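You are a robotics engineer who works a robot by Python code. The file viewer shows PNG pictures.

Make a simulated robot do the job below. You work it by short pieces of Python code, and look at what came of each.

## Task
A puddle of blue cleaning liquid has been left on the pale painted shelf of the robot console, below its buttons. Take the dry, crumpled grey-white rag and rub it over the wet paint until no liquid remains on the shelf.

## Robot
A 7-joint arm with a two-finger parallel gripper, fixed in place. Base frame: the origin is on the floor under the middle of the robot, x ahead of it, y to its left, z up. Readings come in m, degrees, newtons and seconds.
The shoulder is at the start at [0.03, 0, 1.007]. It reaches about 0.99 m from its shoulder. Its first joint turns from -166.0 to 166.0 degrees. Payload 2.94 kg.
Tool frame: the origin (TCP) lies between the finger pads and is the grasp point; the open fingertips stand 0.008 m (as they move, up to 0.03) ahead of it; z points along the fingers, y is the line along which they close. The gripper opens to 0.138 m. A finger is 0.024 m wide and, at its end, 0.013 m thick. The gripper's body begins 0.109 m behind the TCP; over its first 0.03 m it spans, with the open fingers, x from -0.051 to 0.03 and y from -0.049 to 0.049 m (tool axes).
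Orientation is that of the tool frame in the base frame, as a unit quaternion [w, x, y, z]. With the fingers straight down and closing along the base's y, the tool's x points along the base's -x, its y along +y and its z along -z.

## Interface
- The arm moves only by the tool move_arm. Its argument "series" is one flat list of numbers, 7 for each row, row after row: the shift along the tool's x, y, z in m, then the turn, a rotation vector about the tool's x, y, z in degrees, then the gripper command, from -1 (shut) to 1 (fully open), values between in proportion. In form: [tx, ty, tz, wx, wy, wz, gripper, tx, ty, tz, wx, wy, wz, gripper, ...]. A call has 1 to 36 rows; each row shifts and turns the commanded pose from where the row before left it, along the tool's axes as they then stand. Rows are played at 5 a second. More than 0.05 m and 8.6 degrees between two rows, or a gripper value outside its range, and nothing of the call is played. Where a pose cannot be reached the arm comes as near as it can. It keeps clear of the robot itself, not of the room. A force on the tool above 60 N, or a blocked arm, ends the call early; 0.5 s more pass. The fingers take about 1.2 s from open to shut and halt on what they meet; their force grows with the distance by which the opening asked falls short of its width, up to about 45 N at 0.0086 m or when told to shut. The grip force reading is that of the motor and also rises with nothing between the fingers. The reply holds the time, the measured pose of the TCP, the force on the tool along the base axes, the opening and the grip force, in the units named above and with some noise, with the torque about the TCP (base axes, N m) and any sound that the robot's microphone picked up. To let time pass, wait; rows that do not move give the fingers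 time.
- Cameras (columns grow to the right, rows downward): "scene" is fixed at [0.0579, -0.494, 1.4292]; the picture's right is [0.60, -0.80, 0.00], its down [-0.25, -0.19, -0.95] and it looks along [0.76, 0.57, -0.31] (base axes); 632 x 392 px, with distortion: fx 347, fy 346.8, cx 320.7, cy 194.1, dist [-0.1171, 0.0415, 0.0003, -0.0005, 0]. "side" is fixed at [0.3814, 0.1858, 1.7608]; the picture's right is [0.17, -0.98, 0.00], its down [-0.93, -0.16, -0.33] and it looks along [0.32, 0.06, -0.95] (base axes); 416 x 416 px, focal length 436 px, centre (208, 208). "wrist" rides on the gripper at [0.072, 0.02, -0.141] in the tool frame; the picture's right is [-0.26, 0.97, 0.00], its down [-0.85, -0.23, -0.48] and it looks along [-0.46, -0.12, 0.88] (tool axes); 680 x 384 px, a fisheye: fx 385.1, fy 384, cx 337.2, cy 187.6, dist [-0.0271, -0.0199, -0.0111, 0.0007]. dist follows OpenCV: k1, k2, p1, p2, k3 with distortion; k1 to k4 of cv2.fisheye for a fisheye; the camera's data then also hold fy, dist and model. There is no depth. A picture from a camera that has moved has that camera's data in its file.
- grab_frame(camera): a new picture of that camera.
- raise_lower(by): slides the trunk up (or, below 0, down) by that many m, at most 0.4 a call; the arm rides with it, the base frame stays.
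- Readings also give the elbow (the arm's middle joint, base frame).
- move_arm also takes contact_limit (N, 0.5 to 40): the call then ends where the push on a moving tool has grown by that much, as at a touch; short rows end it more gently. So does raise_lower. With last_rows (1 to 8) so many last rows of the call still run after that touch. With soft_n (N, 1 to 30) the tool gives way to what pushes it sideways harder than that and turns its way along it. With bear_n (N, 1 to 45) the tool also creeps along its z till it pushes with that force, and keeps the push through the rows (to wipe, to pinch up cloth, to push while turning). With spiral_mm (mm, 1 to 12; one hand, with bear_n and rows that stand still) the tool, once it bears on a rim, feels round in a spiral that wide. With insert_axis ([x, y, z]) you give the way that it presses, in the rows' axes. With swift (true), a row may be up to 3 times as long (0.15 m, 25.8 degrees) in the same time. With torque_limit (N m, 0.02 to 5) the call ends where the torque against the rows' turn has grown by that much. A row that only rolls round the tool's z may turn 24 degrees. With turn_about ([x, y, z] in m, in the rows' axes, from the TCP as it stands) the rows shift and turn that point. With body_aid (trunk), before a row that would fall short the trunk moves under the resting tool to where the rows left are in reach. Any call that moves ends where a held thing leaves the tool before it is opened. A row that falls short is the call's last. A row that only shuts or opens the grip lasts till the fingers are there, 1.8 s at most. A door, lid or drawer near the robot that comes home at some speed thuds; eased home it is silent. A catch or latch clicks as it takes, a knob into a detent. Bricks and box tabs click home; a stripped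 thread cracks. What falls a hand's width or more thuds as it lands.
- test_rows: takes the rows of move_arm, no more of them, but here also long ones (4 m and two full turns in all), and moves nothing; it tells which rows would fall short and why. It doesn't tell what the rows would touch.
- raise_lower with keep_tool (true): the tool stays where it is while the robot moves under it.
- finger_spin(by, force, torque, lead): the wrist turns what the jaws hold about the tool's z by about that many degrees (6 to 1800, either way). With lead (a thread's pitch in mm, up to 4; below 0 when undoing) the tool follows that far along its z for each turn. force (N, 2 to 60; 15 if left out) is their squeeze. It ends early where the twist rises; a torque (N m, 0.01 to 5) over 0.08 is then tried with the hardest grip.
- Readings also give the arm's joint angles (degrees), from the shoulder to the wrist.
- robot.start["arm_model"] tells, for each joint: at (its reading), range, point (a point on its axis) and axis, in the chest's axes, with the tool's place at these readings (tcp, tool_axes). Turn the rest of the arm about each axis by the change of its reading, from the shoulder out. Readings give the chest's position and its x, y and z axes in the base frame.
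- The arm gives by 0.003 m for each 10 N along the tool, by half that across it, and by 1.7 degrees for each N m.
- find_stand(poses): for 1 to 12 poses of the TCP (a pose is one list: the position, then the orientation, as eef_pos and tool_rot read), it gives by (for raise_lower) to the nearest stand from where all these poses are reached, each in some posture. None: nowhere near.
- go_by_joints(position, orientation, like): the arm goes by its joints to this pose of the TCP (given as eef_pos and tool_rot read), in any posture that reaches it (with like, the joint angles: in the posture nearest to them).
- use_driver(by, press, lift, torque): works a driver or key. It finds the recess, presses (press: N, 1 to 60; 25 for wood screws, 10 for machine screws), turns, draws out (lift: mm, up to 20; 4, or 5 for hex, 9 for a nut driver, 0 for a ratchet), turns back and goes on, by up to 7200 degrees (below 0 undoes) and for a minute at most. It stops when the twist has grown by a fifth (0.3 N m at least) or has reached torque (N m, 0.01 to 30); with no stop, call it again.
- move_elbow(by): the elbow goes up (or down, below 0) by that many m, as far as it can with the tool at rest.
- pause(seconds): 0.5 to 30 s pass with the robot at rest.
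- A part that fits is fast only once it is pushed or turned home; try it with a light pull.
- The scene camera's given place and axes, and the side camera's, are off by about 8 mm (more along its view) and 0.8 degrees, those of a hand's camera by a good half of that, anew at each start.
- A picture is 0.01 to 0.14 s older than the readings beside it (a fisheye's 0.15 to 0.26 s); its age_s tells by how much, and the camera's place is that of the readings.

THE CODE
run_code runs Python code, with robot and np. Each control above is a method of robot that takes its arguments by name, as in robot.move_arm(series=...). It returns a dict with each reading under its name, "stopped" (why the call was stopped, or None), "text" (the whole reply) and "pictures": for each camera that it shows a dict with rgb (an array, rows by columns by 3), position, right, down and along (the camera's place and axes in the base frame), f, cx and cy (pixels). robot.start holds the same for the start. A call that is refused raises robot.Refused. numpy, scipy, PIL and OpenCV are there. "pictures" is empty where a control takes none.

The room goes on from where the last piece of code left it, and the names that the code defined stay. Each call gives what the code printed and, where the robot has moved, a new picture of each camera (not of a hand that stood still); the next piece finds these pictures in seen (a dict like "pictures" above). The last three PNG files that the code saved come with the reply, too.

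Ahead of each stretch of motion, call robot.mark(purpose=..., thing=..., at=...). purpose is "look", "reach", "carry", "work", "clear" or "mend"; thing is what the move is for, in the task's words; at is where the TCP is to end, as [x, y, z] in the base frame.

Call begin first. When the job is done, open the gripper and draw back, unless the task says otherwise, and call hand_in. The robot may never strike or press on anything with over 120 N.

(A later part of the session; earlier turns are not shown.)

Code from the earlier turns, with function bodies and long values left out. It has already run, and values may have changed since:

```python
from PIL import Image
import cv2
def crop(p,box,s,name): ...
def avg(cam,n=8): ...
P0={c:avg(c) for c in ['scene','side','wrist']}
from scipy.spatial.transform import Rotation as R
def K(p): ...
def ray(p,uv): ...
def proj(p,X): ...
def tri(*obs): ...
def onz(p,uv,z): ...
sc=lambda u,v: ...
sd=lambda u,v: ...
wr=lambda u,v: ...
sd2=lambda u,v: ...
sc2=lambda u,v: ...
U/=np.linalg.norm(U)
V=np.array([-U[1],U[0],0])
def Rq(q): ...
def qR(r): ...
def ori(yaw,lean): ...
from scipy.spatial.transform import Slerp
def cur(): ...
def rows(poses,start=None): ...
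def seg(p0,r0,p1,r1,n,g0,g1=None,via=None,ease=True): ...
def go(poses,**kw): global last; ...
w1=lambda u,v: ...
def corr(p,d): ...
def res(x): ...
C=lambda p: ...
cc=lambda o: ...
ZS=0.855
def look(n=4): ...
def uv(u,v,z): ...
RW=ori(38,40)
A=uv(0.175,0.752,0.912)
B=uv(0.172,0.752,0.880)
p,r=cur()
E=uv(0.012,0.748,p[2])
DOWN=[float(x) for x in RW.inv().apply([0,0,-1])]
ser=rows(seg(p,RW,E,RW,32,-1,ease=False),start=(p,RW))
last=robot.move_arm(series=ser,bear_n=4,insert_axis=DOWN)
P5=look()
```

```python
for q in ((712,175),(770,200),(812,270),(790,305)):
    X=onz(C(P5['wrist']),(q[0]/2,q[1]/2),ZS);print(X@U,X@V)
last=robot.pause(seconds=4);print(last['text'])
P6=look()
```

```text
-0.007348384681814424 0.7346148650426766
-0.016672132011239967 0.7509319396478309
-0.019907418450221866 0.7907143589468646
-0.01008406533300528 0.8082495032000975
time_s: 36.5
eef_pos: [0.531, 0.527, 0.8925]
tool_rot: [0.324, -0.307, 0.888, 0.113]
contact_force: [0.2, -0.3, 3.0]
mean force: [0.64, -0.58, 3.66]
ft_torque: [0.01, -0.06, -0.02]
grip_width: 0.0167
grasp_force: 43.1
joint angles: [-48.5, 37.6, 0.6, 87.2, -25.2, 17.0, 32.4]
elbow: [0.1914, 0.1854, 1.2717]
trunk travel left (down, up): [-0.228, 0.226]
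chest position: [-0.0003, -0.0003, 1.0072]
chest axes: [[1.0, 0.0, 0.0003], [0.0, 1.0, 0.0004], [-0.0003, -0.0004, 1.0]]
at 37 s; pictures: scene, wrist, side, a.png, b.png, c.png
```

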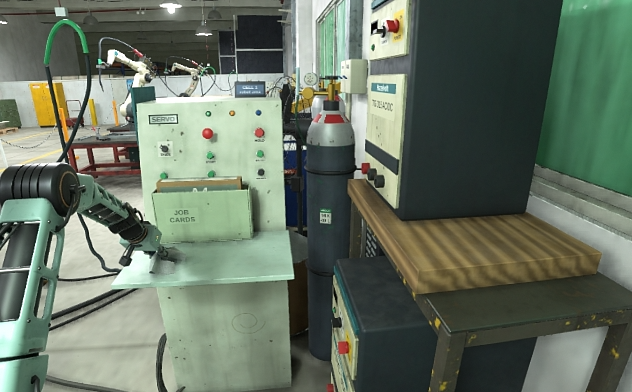

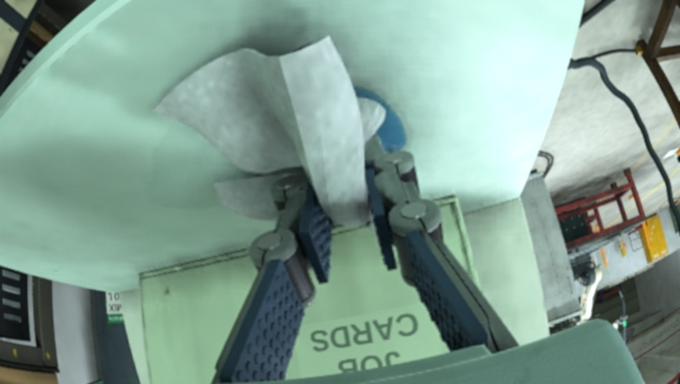

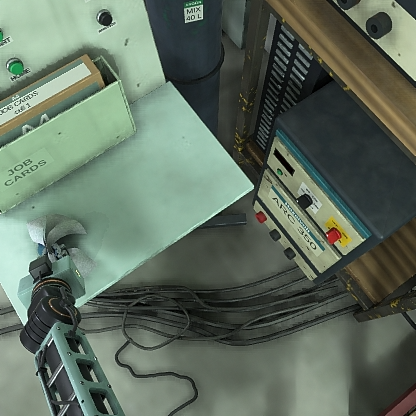

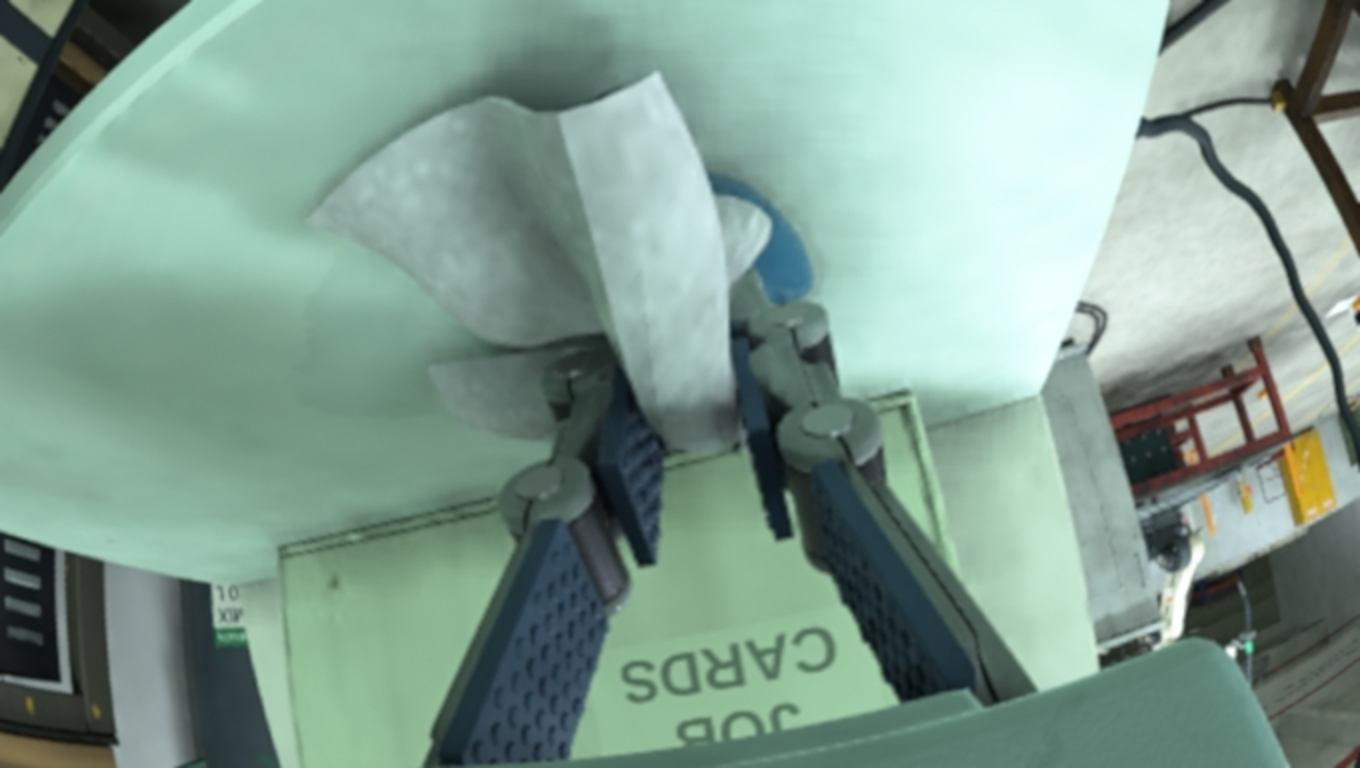

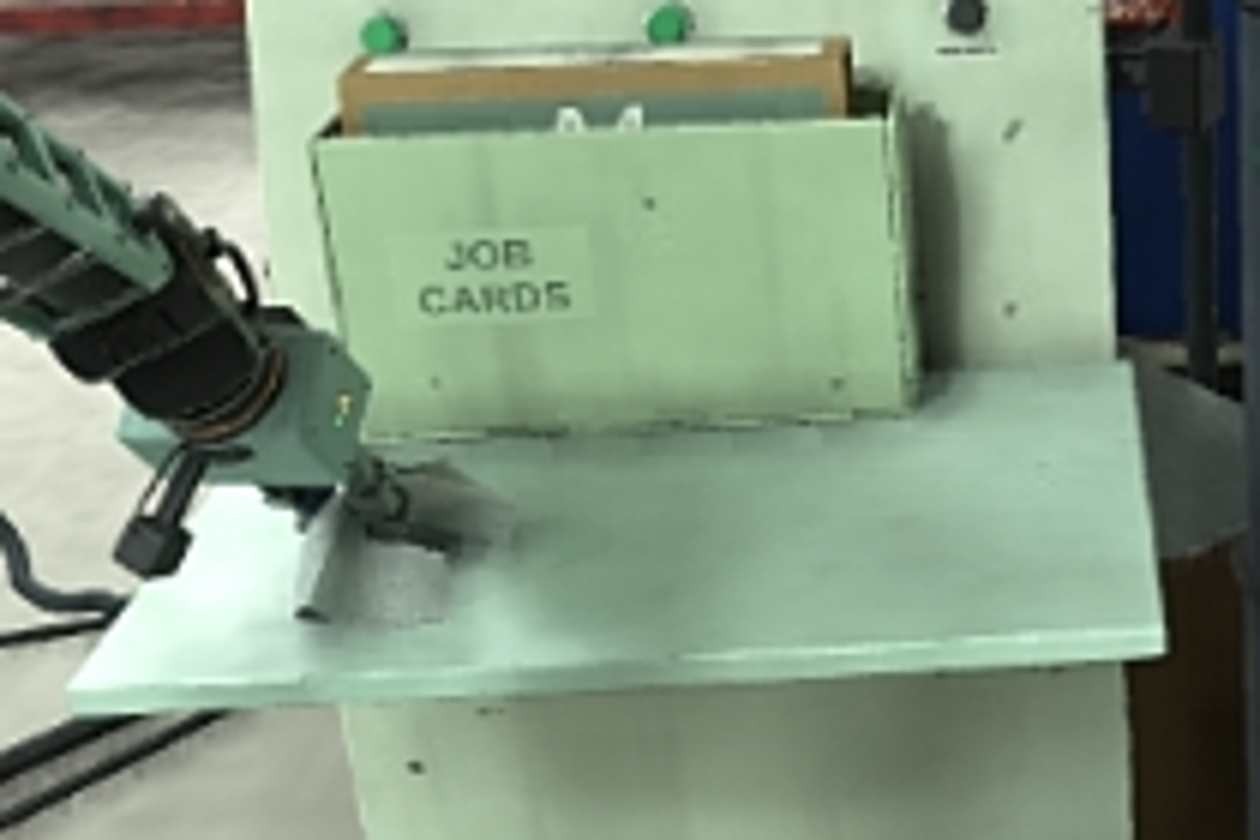

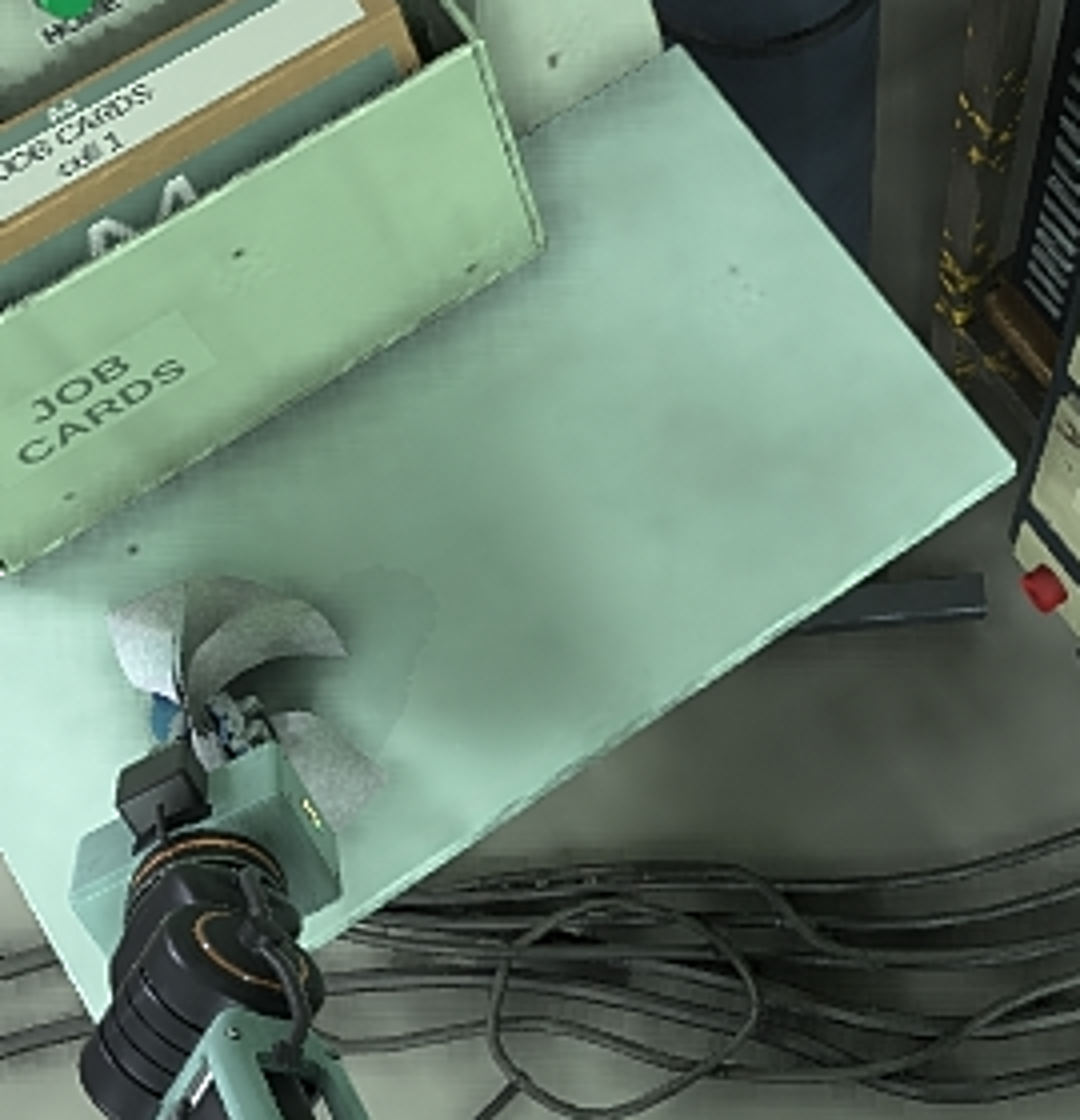

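```python
p,r=cur()
ZW=0.8925
def hop(p,q,h,n,r0=RW,r1=RW):
    sl=Slerp([0,1],R.concatenate([r0,r1]));o=[]
    for i in range(1,n+1):
        t=i/n;t=0.5*t+0.5*(1-np.cos(np.pi*t))/2;s=(1-np.cos(np.pi*t))/2
        o.append((p+(q-p)*s+[0,0,h*np.sin(np.pi*t)],sl(min(s,1)),-1))
    return o
H=uv(-0.045,0.755,ZW+0.001)
E=uv(0.10,0.755,ZW)
robot.mark(purpose='work',thing='rub the rag over the puddle',at=[float(x) for x in E])
last=robot.move_arm(series=rows(hop(p,H,0.035,10),start=(p,RW)));print(last['text'])
P7=look(1);Image.open('a.png').save('d.png')
last=robot.move_arm(series=rows(seg(H,RW,E+[0,0,.001],RW,34,-1,ease=False),start=(H,RW)),bear_n=4,insert_axis=DOWN);print(last['text'])
P8=look()
crop(P7['wrist'],(0,0,680,384),2,'b.png')
```

```text
time_s: 39.0
eef_pos: [0.496, 0.571, 0.8913]
tool_rot: [0.324, -0.307, 0.888, 0.114]
contact_force: [-0.5, -0.1, 3.7]
ft_torque: [-0.01, 0.01, 0.01]
grip_width: 0.0167
grasp_force: 42.6
joint angles: [-56.7, 39.6, -3.1, 83.7, -26.4, 19.8, 38.9]
elbow: [0.1708, 0.2124, 1.2654]
joints allow a turn about the tool's z of: [200.0, -240.0]
trunk travel left (down, up): [-0.228, 0.226]
chest position: [-0.0003, -0.0002, 1.0073]
chest axes: [[1.0, 0.0, 0.0003], [0.0, 1.0, 0.0003], [-0.0003, -0.0003, 1.0]]
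time_s: 46.8
eef_pos: [0.598, 0.4722, 0.8913]
tool_rot: [0.324, -0.307, 0.887, 0.115]
contact_force: [-1.4, 0.0, 4.4]
ft_torque: [0.02, 0.01, 0.03]
grip_width: 0.0167
grasp_force: 43.4
joint angles: [-33.2, 39.5, 10.2, 84.7, -22.9, 17.1, 20.2]
elbow: [0.2426, 0.142, 1.2642]
joints allow a turn about the tool's z of: [220.0, -220.0]
trunk travel left (down, up): [-0.228, 0.226]
chest position: [-0.0004, -0.0003, 1.0072]
chest axes: [[1.0, 0.0, 0.0004], [0.0, 1.0, 0.0004], [-0.0004, -0.0004, 1.0]]
at 48 s; pictures: scene, wrist, side, a.png, c.png, b.png
```

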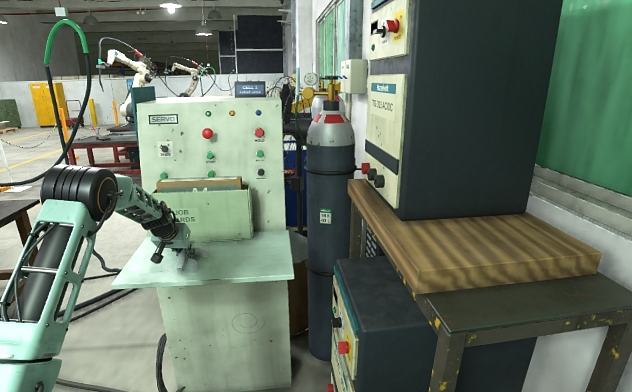

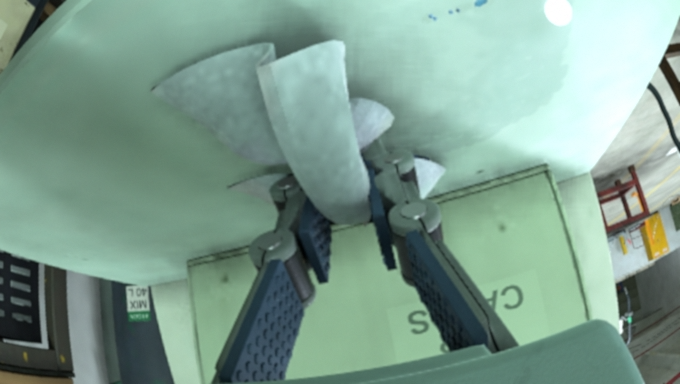

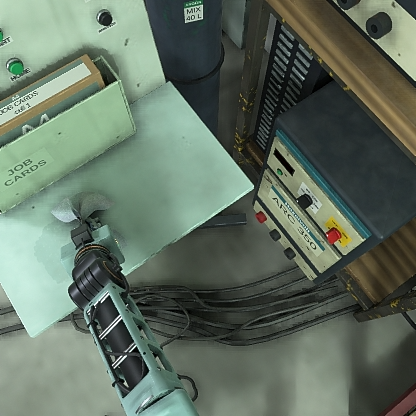

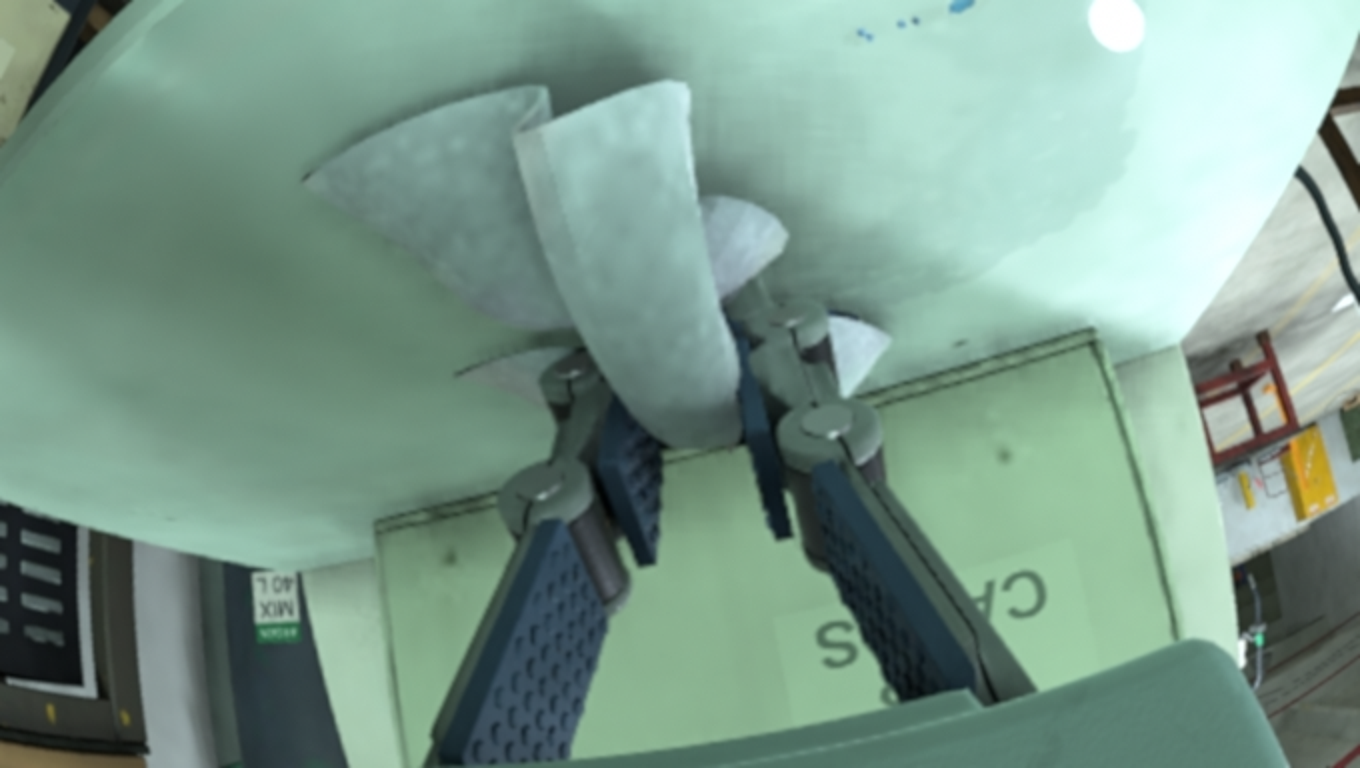

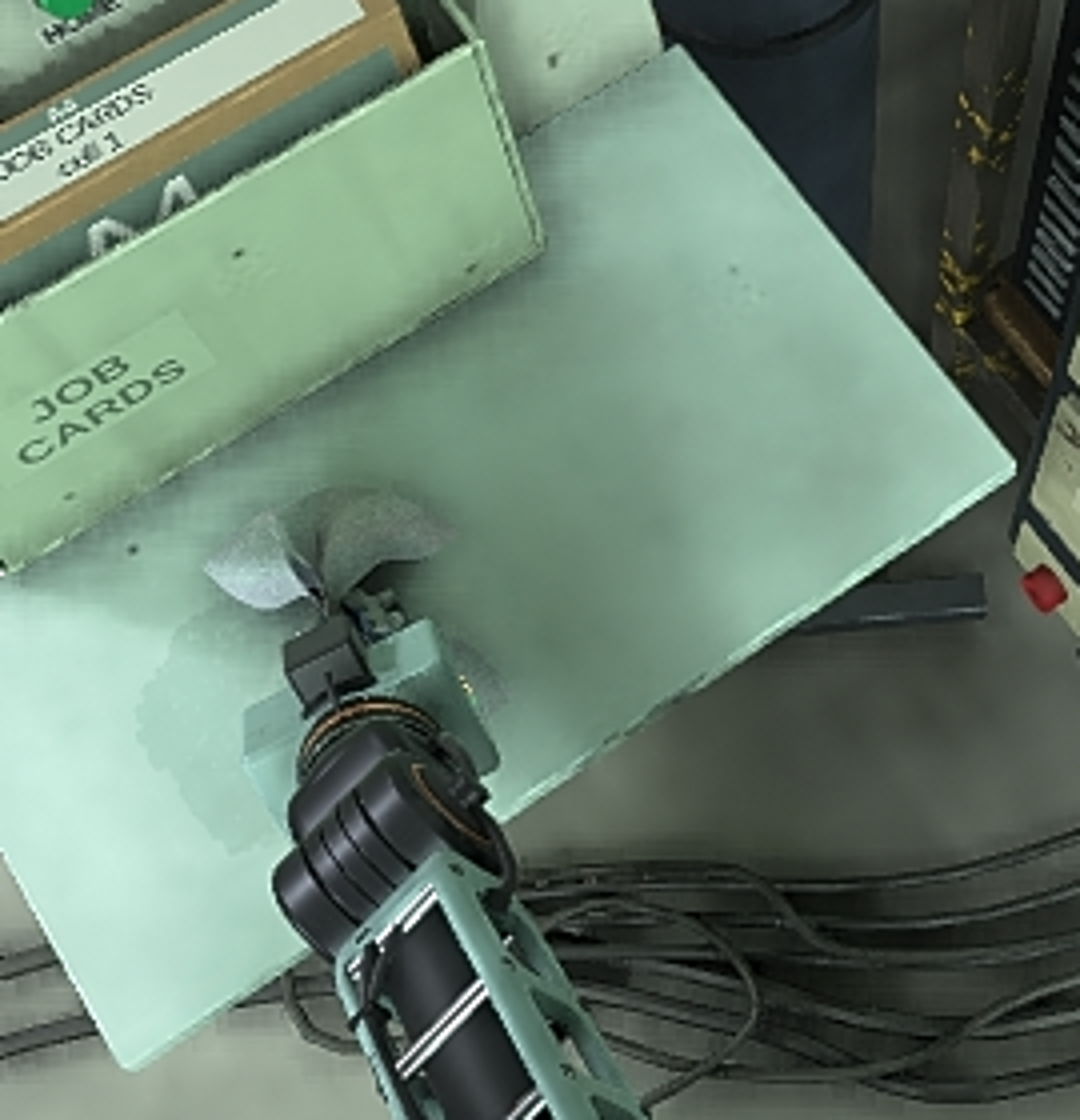

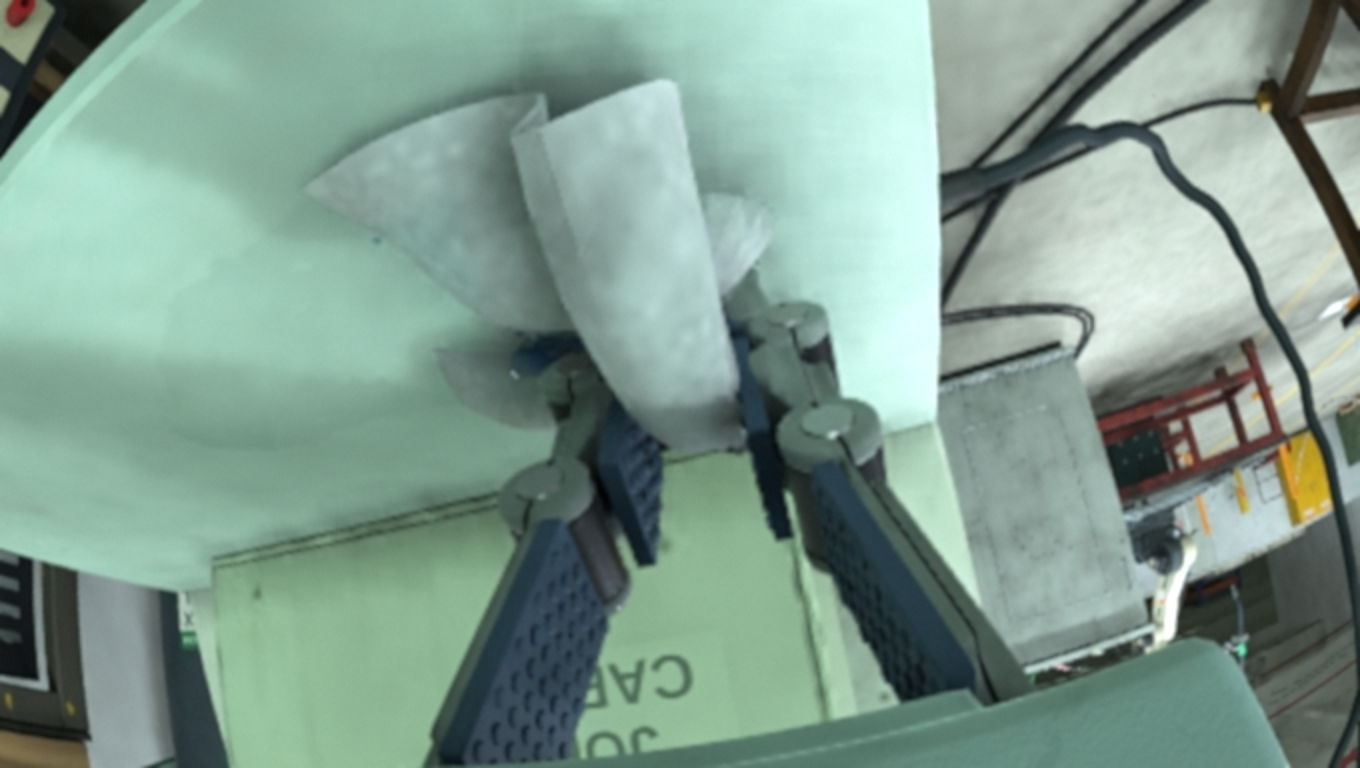

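```python
for q in ((862,35),(905,23),(960,5),(1140,130),(1000,260)):
    X=onz(C(P8['wrist']),(q[0]/2,q[1]/2),ZS);print(X@U,X@V)
X=onz(C(P7['wrist']),(378/2,240/2),ZS);print(X@U,X@V)
us=np.arange(-0.13,0.47,0.0005);vs=np.arange(1.0,0.62,-0.0005)
UU,VV=np.meshgrid(us,vs);GR=UU[...,None]*U+VV[...,None]*V+[0,0,ZS]
def top(p):
    q=C(p);px=proj(q,GR.reshape(-1,3)).reshape(*UU.shape,2).astype(np.float32)
    px[((GR-q['position'])@q['along'])<0.02]=-10
    return cv2.remap(p['rgb'],px[...,0],px[...,1],cv2.INTER_CUBIC)
def grid(im):
    im=im.copy()
    for u in np.arange(-0.1,0.46,0.05): cv2.putText(im,'|%.2f'%u,(int((u+.13)/.0005),750),0,.4,(255,0,0))
    for v in np.arange(0.65,1,0.05): cv2.putText(im,'_%.2f'%v,(0,int((1-v)/.0005)),0,.4,(255,0,0))
    return im
Image.fromarray(grid(top(P8['wrist']))).save('a.png')
Image.fromarray(grid(top(P8['side']))).save('c.png')
crop(P8['scene'],(110,225,240,295),10,'b.png')
```

```text
0.03917270334720547 0.7148217545983869
0.030627869762150574 0.714770375628722
0.019341196713974423 0.71366826965296
-0.033347855966514184 0.7749006811054918
0.006291547071211177 0.8299885820694323
0.005753796217673545 0.7205203002116449
at 48 s; pictures: a.png, c.png, b.png
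```

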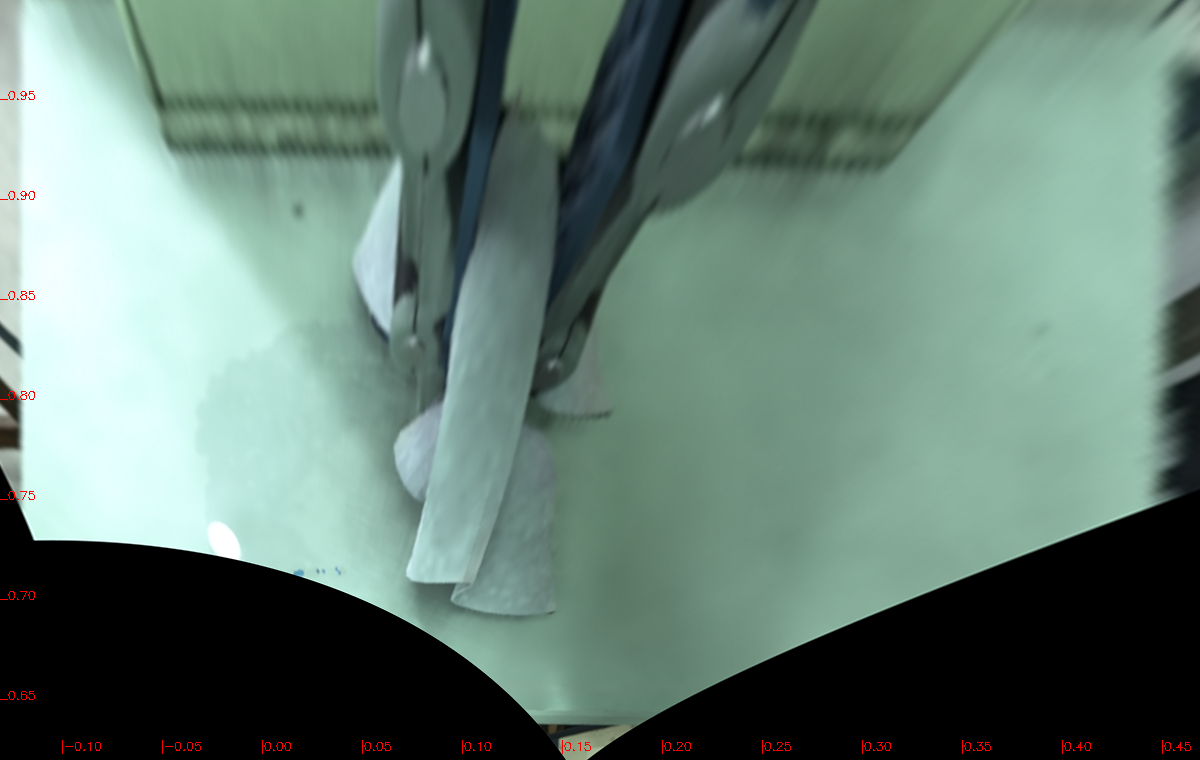

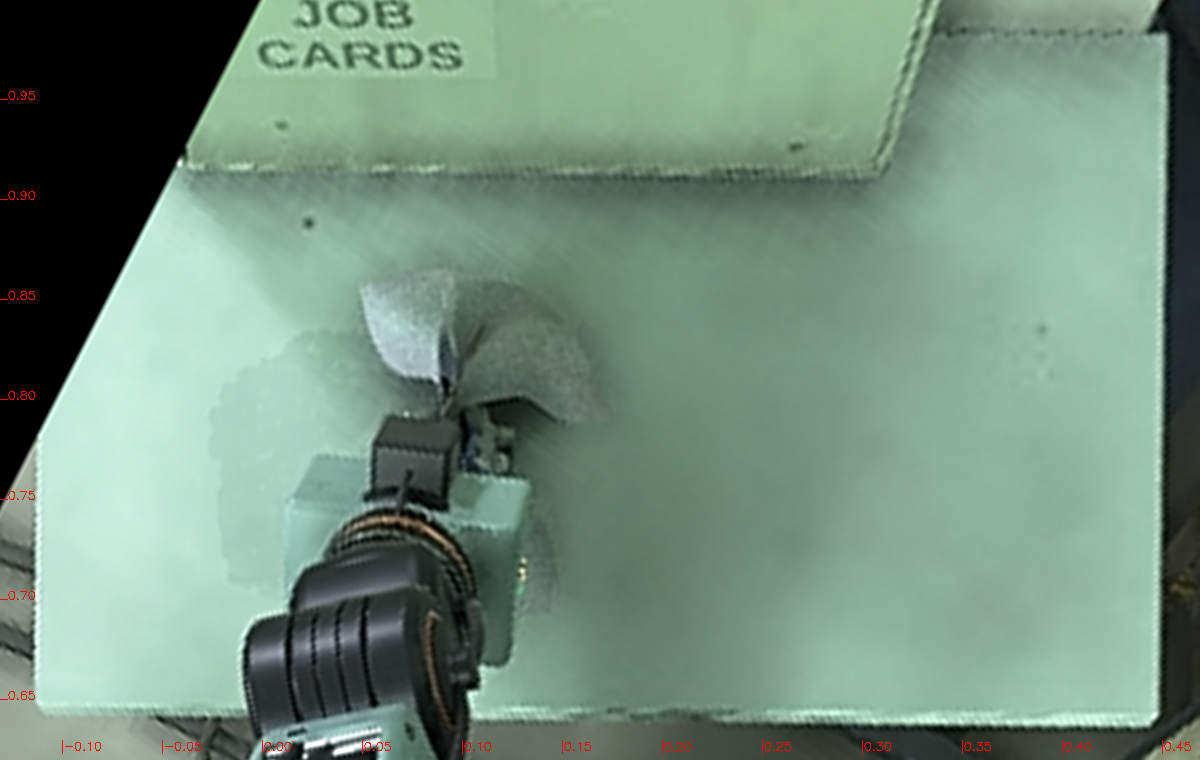

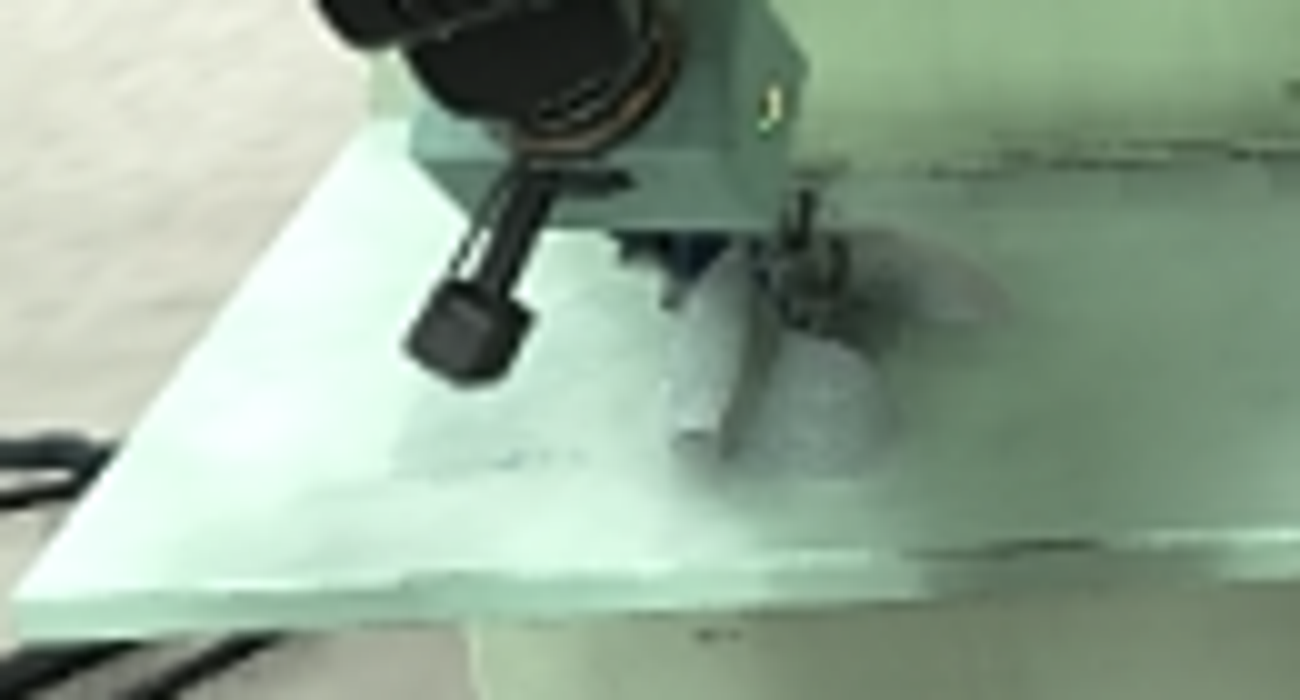

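```python
from scipy.interpolate import CubicSpline, PchipInterpolator
def stroke(wp,n,N=4):
    global last
    p,r=cur();W=np.array([[p@U,p@V]]+list(wp));d=np.r_[0,np.cumsum(np.linalg.norm(np.diff(W,axis=0),axis=1))]
    f=PchipInterpolator(d,W);Q=f(np.linspace(0,d[-1],n+1)[1:])
    poses=[(uv(a,b,p[2]),RW,-1) for a,b in Q]
    robot.mark(purpose='work',thing='rub the rag over the wet paint',at=[float(x) for x in poses[-1][0]])
    last=robot.move_arm(series=rows(poses,start=(p,RW)),bear_n=N,insert_axis=DOWN);print(last['text'])
stroke([(0.103,0.738),(0.092,0.720),(0.07,0.713),(0.0,0.713),(-0.03,0.722),(-0.042,0.745)],36)
P9=look()
Image.fromarray(grid(top(P9['side']))).save('c.png')
crop(P9['scene'],(110,225,240,295),10,'b.png')
```

```text
time_s: 55.6
eef_pos: [0.4905, 0.5607, 0.8921]
tool_rot: [0.323, -0.307, 0.888, 0.113]
contact_force: [0.6, -0.6, 3.4]
ft_torque: [0.02, 0.0, 0.03]
grip_width: 0.0167
grasp_force: 43.0
joint angles: [-58.2, 38.1, -5.5, 86.6, -23.8, 18.2, 37.2]
elbow: [0.1641, 0.2115, 1.2707]
joints allow a turn about the tool's z of: [200.0, -240.0]
trunk travel left (down, up): [-0.228, 0.226]
chest position: [-0.0003, -0.0002, 1.0072]
chest axes: [[1.0, 0.0, 0.0003], [0.0, 1.0, 0.0003], [-0.0003, -0.0003, 1.0]]
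at 56 s; pictures: scene, wrist, side, a.png, c.png, b.png
```

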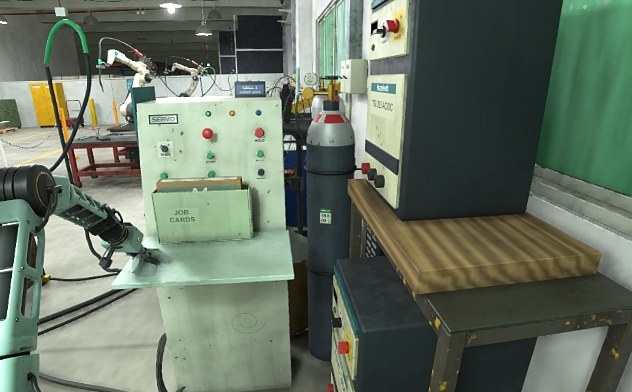

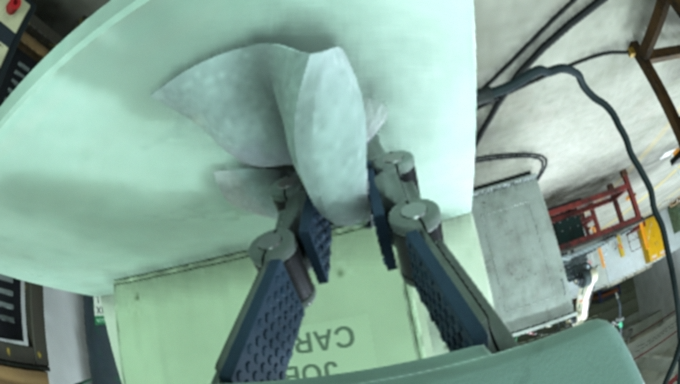

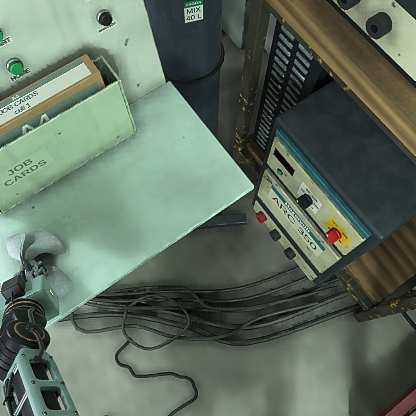

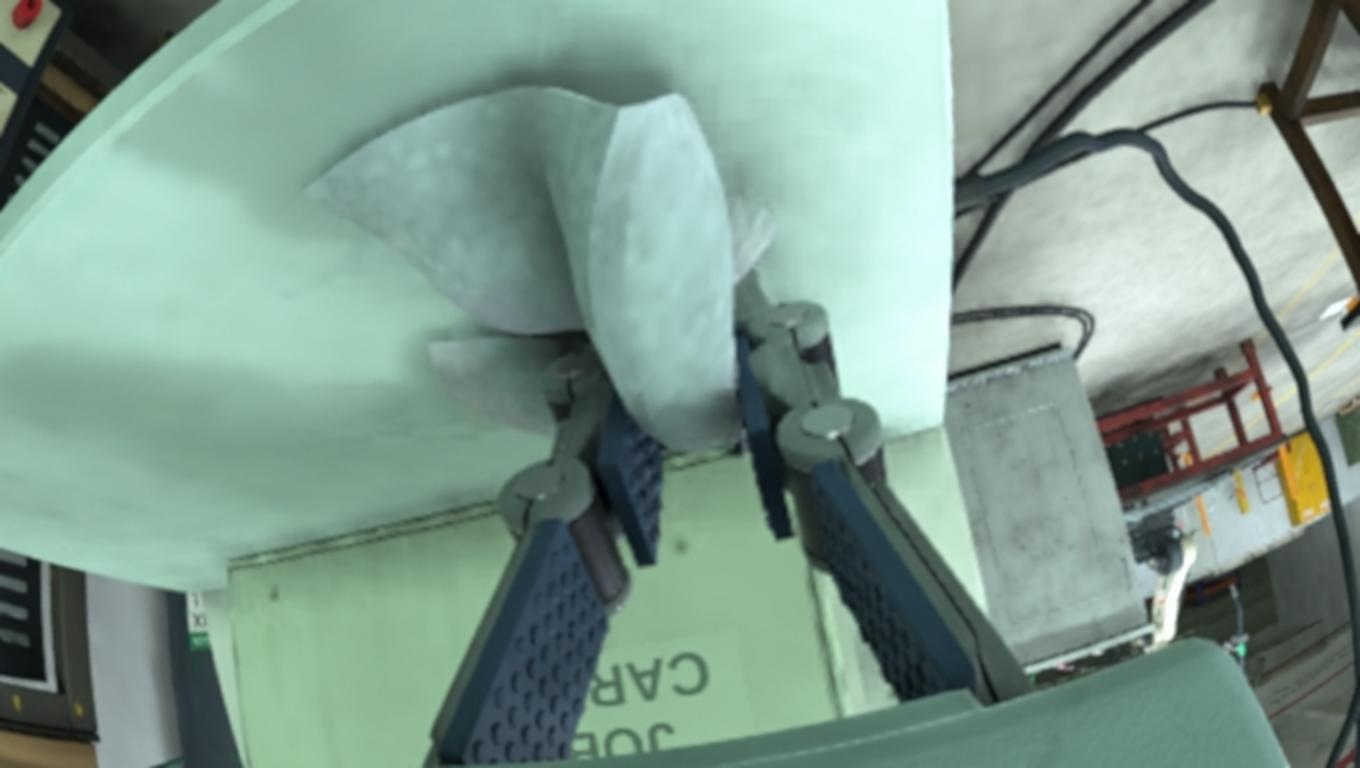

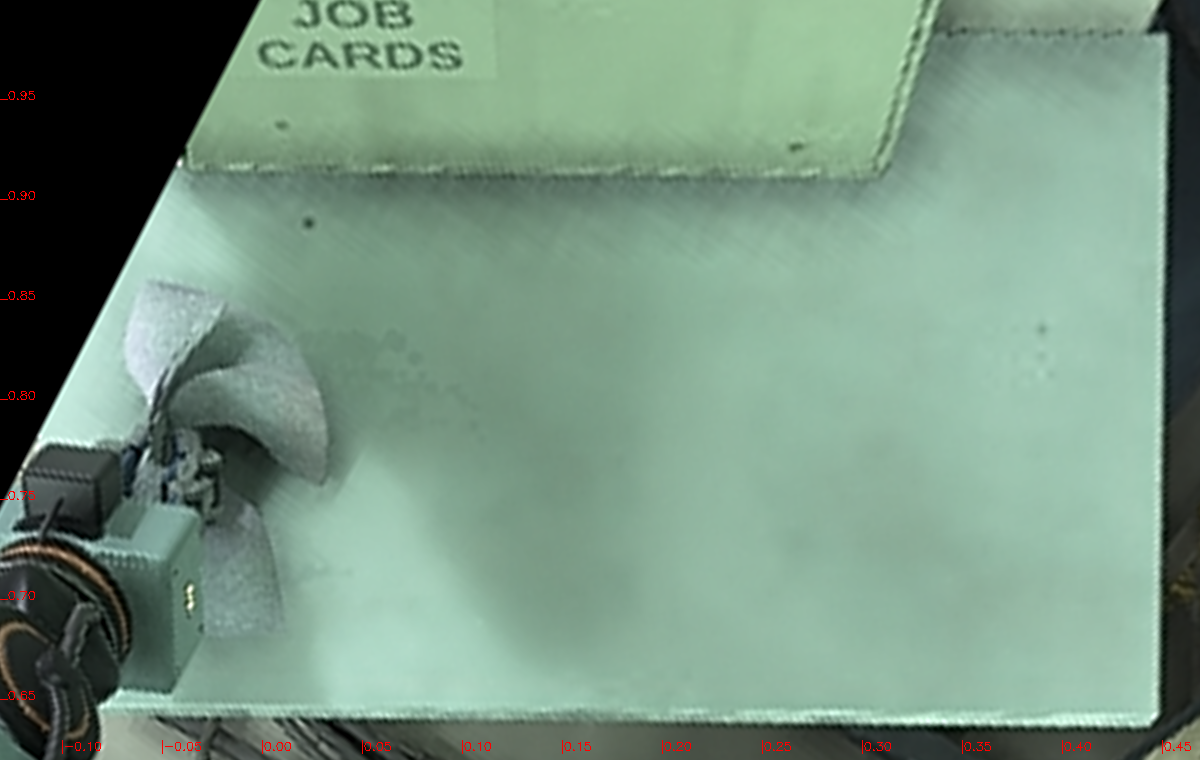

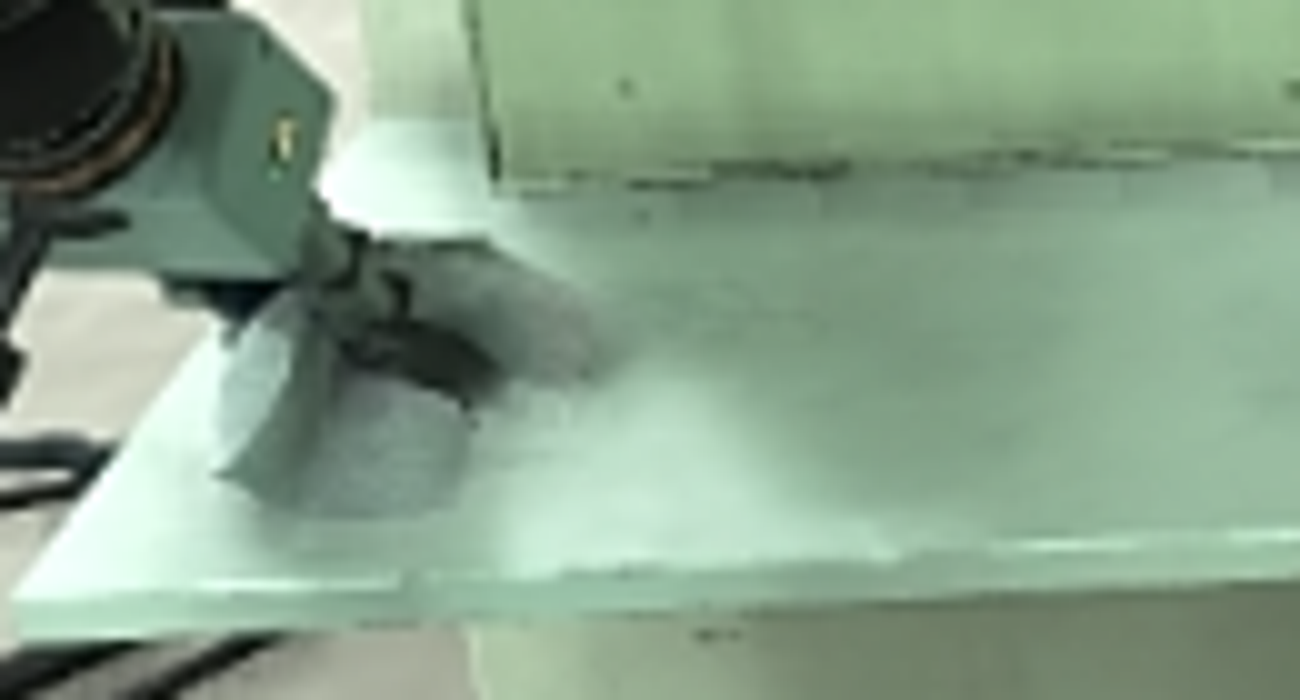

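```python
stroke([(-0.040,0.765),(-0.025,0.779),(0.0,0.783),(0.10,0.783),(0.18,0.772)],34)
P10=look()
Image.fromarray(grid(top(P10['side']))).save('c.png')
crop(P10['scene'],(110,225,240,295),10,'b.png')
```

```text
time_s: 63.4
eef_pos: [0.6676, 0.4284, 0.8929]
tool_rot: [0.326, -0.306, 0.887, 0.115]
contact_force: [0.0, 1.3, 4.2]
ft_torque: [0.05, 0.0, 0.03]
grip_width: 0.0167
grasp_force: 42.8
joint angles: [-22.3, 44.7, 16.7, 76.4, -17.5, 20.6, 6.1]
elbow: [0.2818, 0.1168, 1.2412]
joints allow a turn about the tool's z of: [220.0, -210.0]
trunk travel left (down, up): [-0.228, 0.226]
chest position: [-0.0005, -0.0002, 1.0072]
chest axes: [[1.0, 0.0, 0.0006], [0.0, 1.0, 0.0003], [-0.0006, -0.0003, 1.0]]
at 63 s; pictures: scene, wrist, side, a.png, c.png, b.png
```

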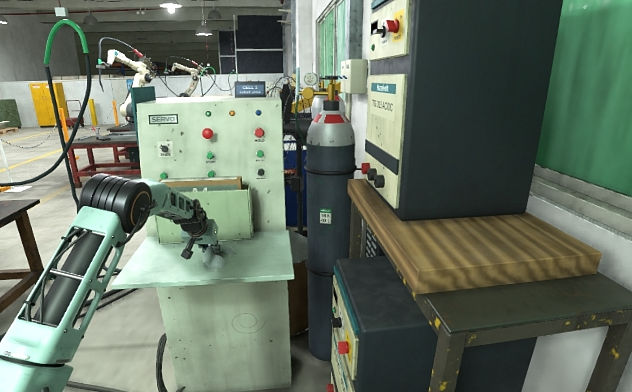

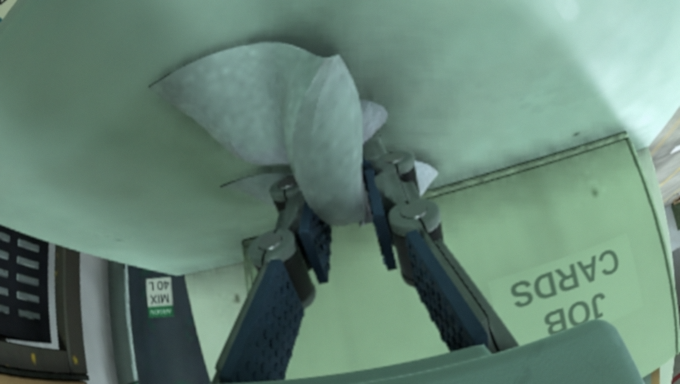

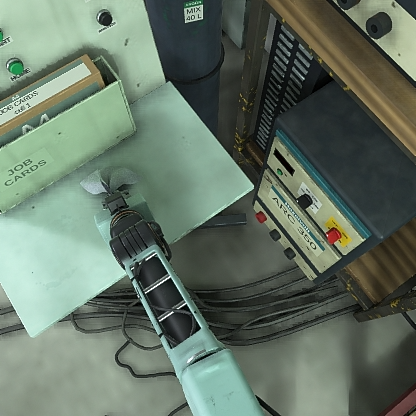

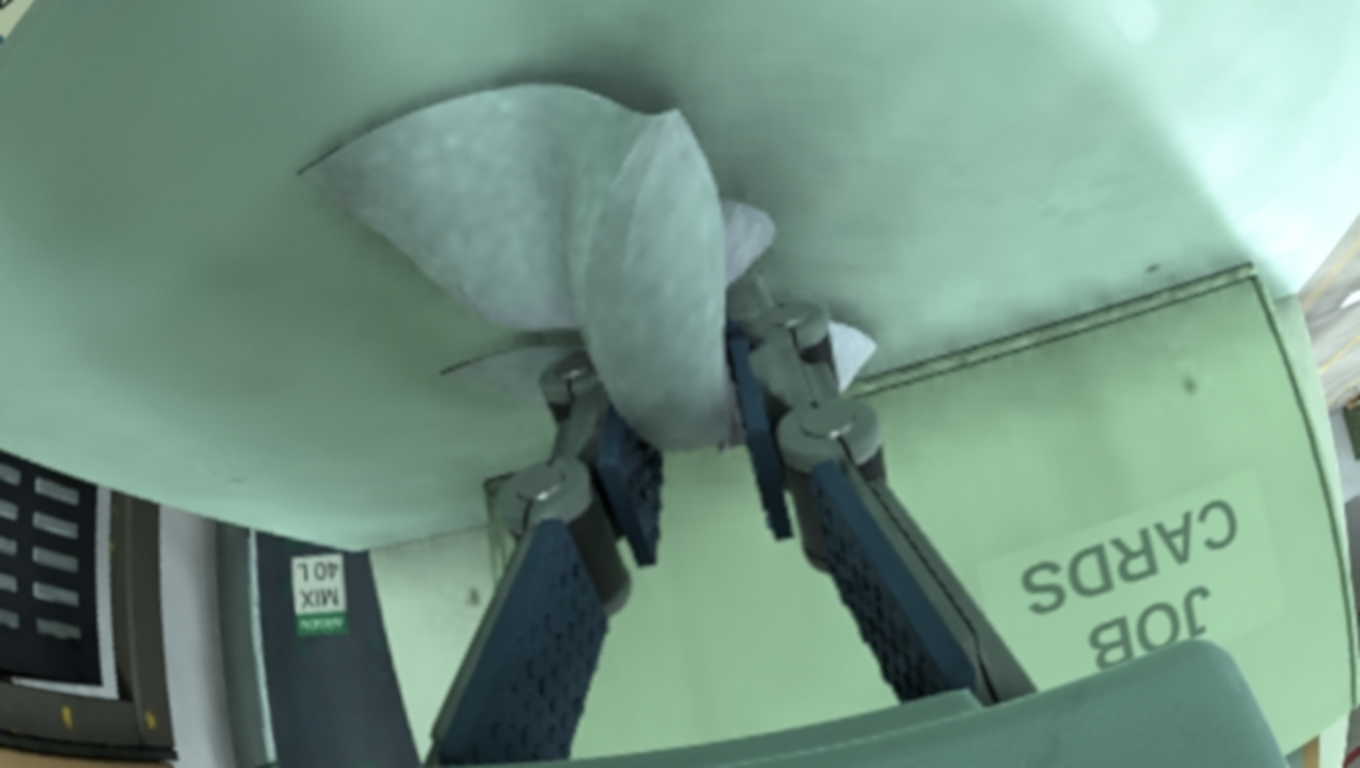

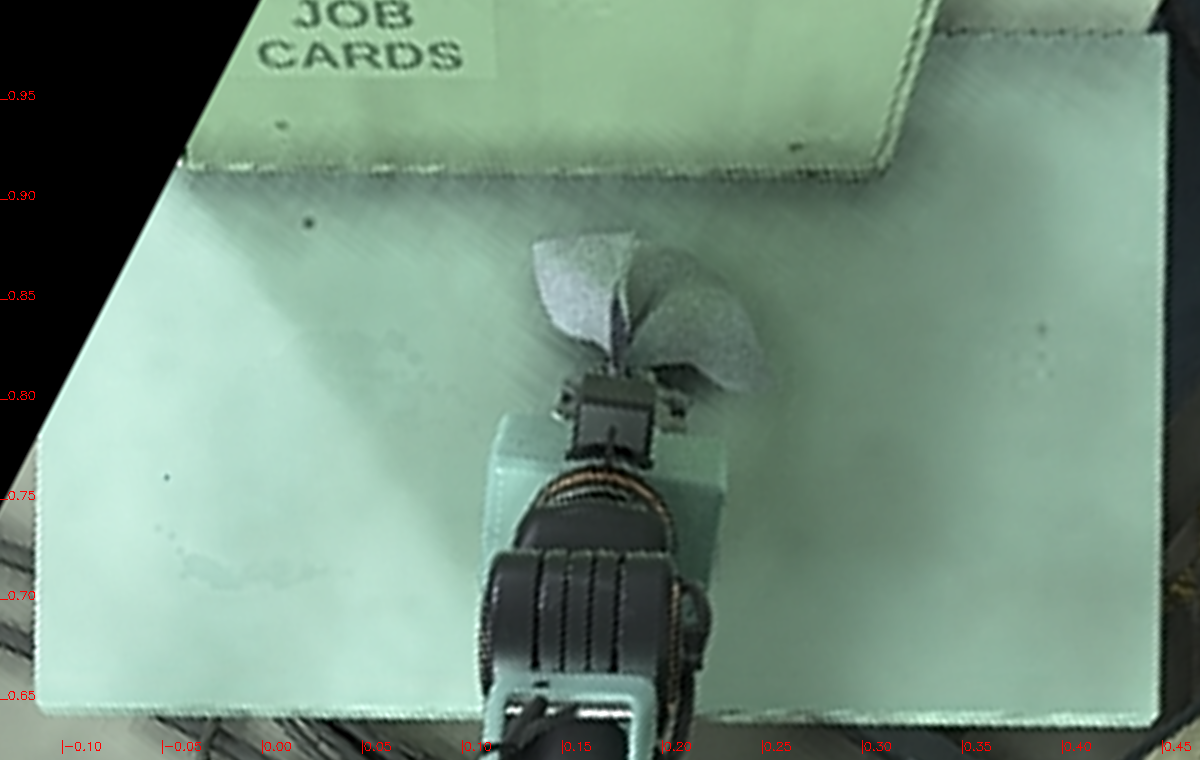

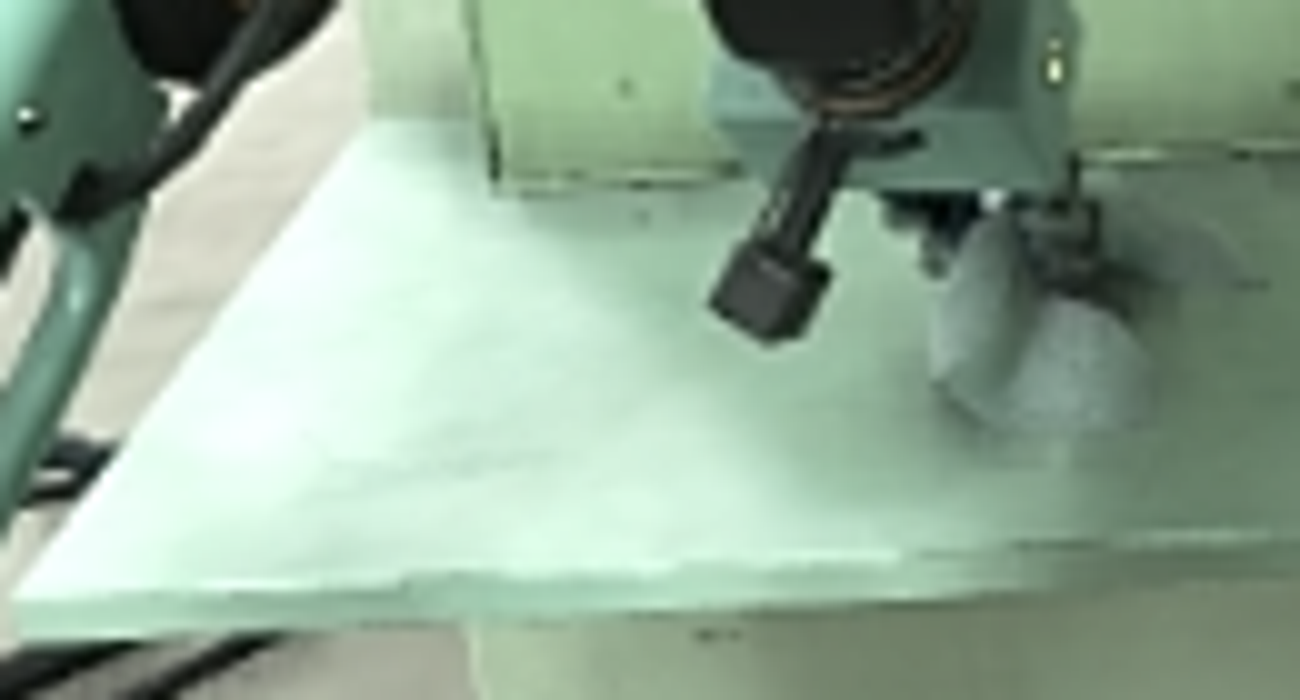

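```python
q=proj(C(P10['side']),uv(-0.048,0.761,ZS))[0];print(q)
S1=avg('side',10)
x,y=int(round(q[0])),int(round(q[1]))
print(S1['rgb'][y-1:y+2,x-1:x+2].reshape(-1,3),P0['side']['rgb'][y,x])
a=np.hstack([P0['side']['rgb'][190:340,0:130],S1['rgb'][190:340,0:130]])
Image.fromarray(a).resize((260*6,150*6),Image.BICUBIC).save('a.png')
print(proj(C(P10['wrist']),uv(-0.048,0.761,ZS)))
crop(P10['wrist'],(420,0,680,170),5,'b.png')
```

```text
[ 31.6009 272.5497]
[[190 229 216]
 [109 148 136]
 [187 226 214]
 [192 230 217]
 [177 216 204]
 [193 231 218]
 [194 232 218]
 [193 231 217]
 [193 232 217]] [193 231 216]
[[690.2324  15.2099]]
at 63 s; pictures: a.png, b.png
```

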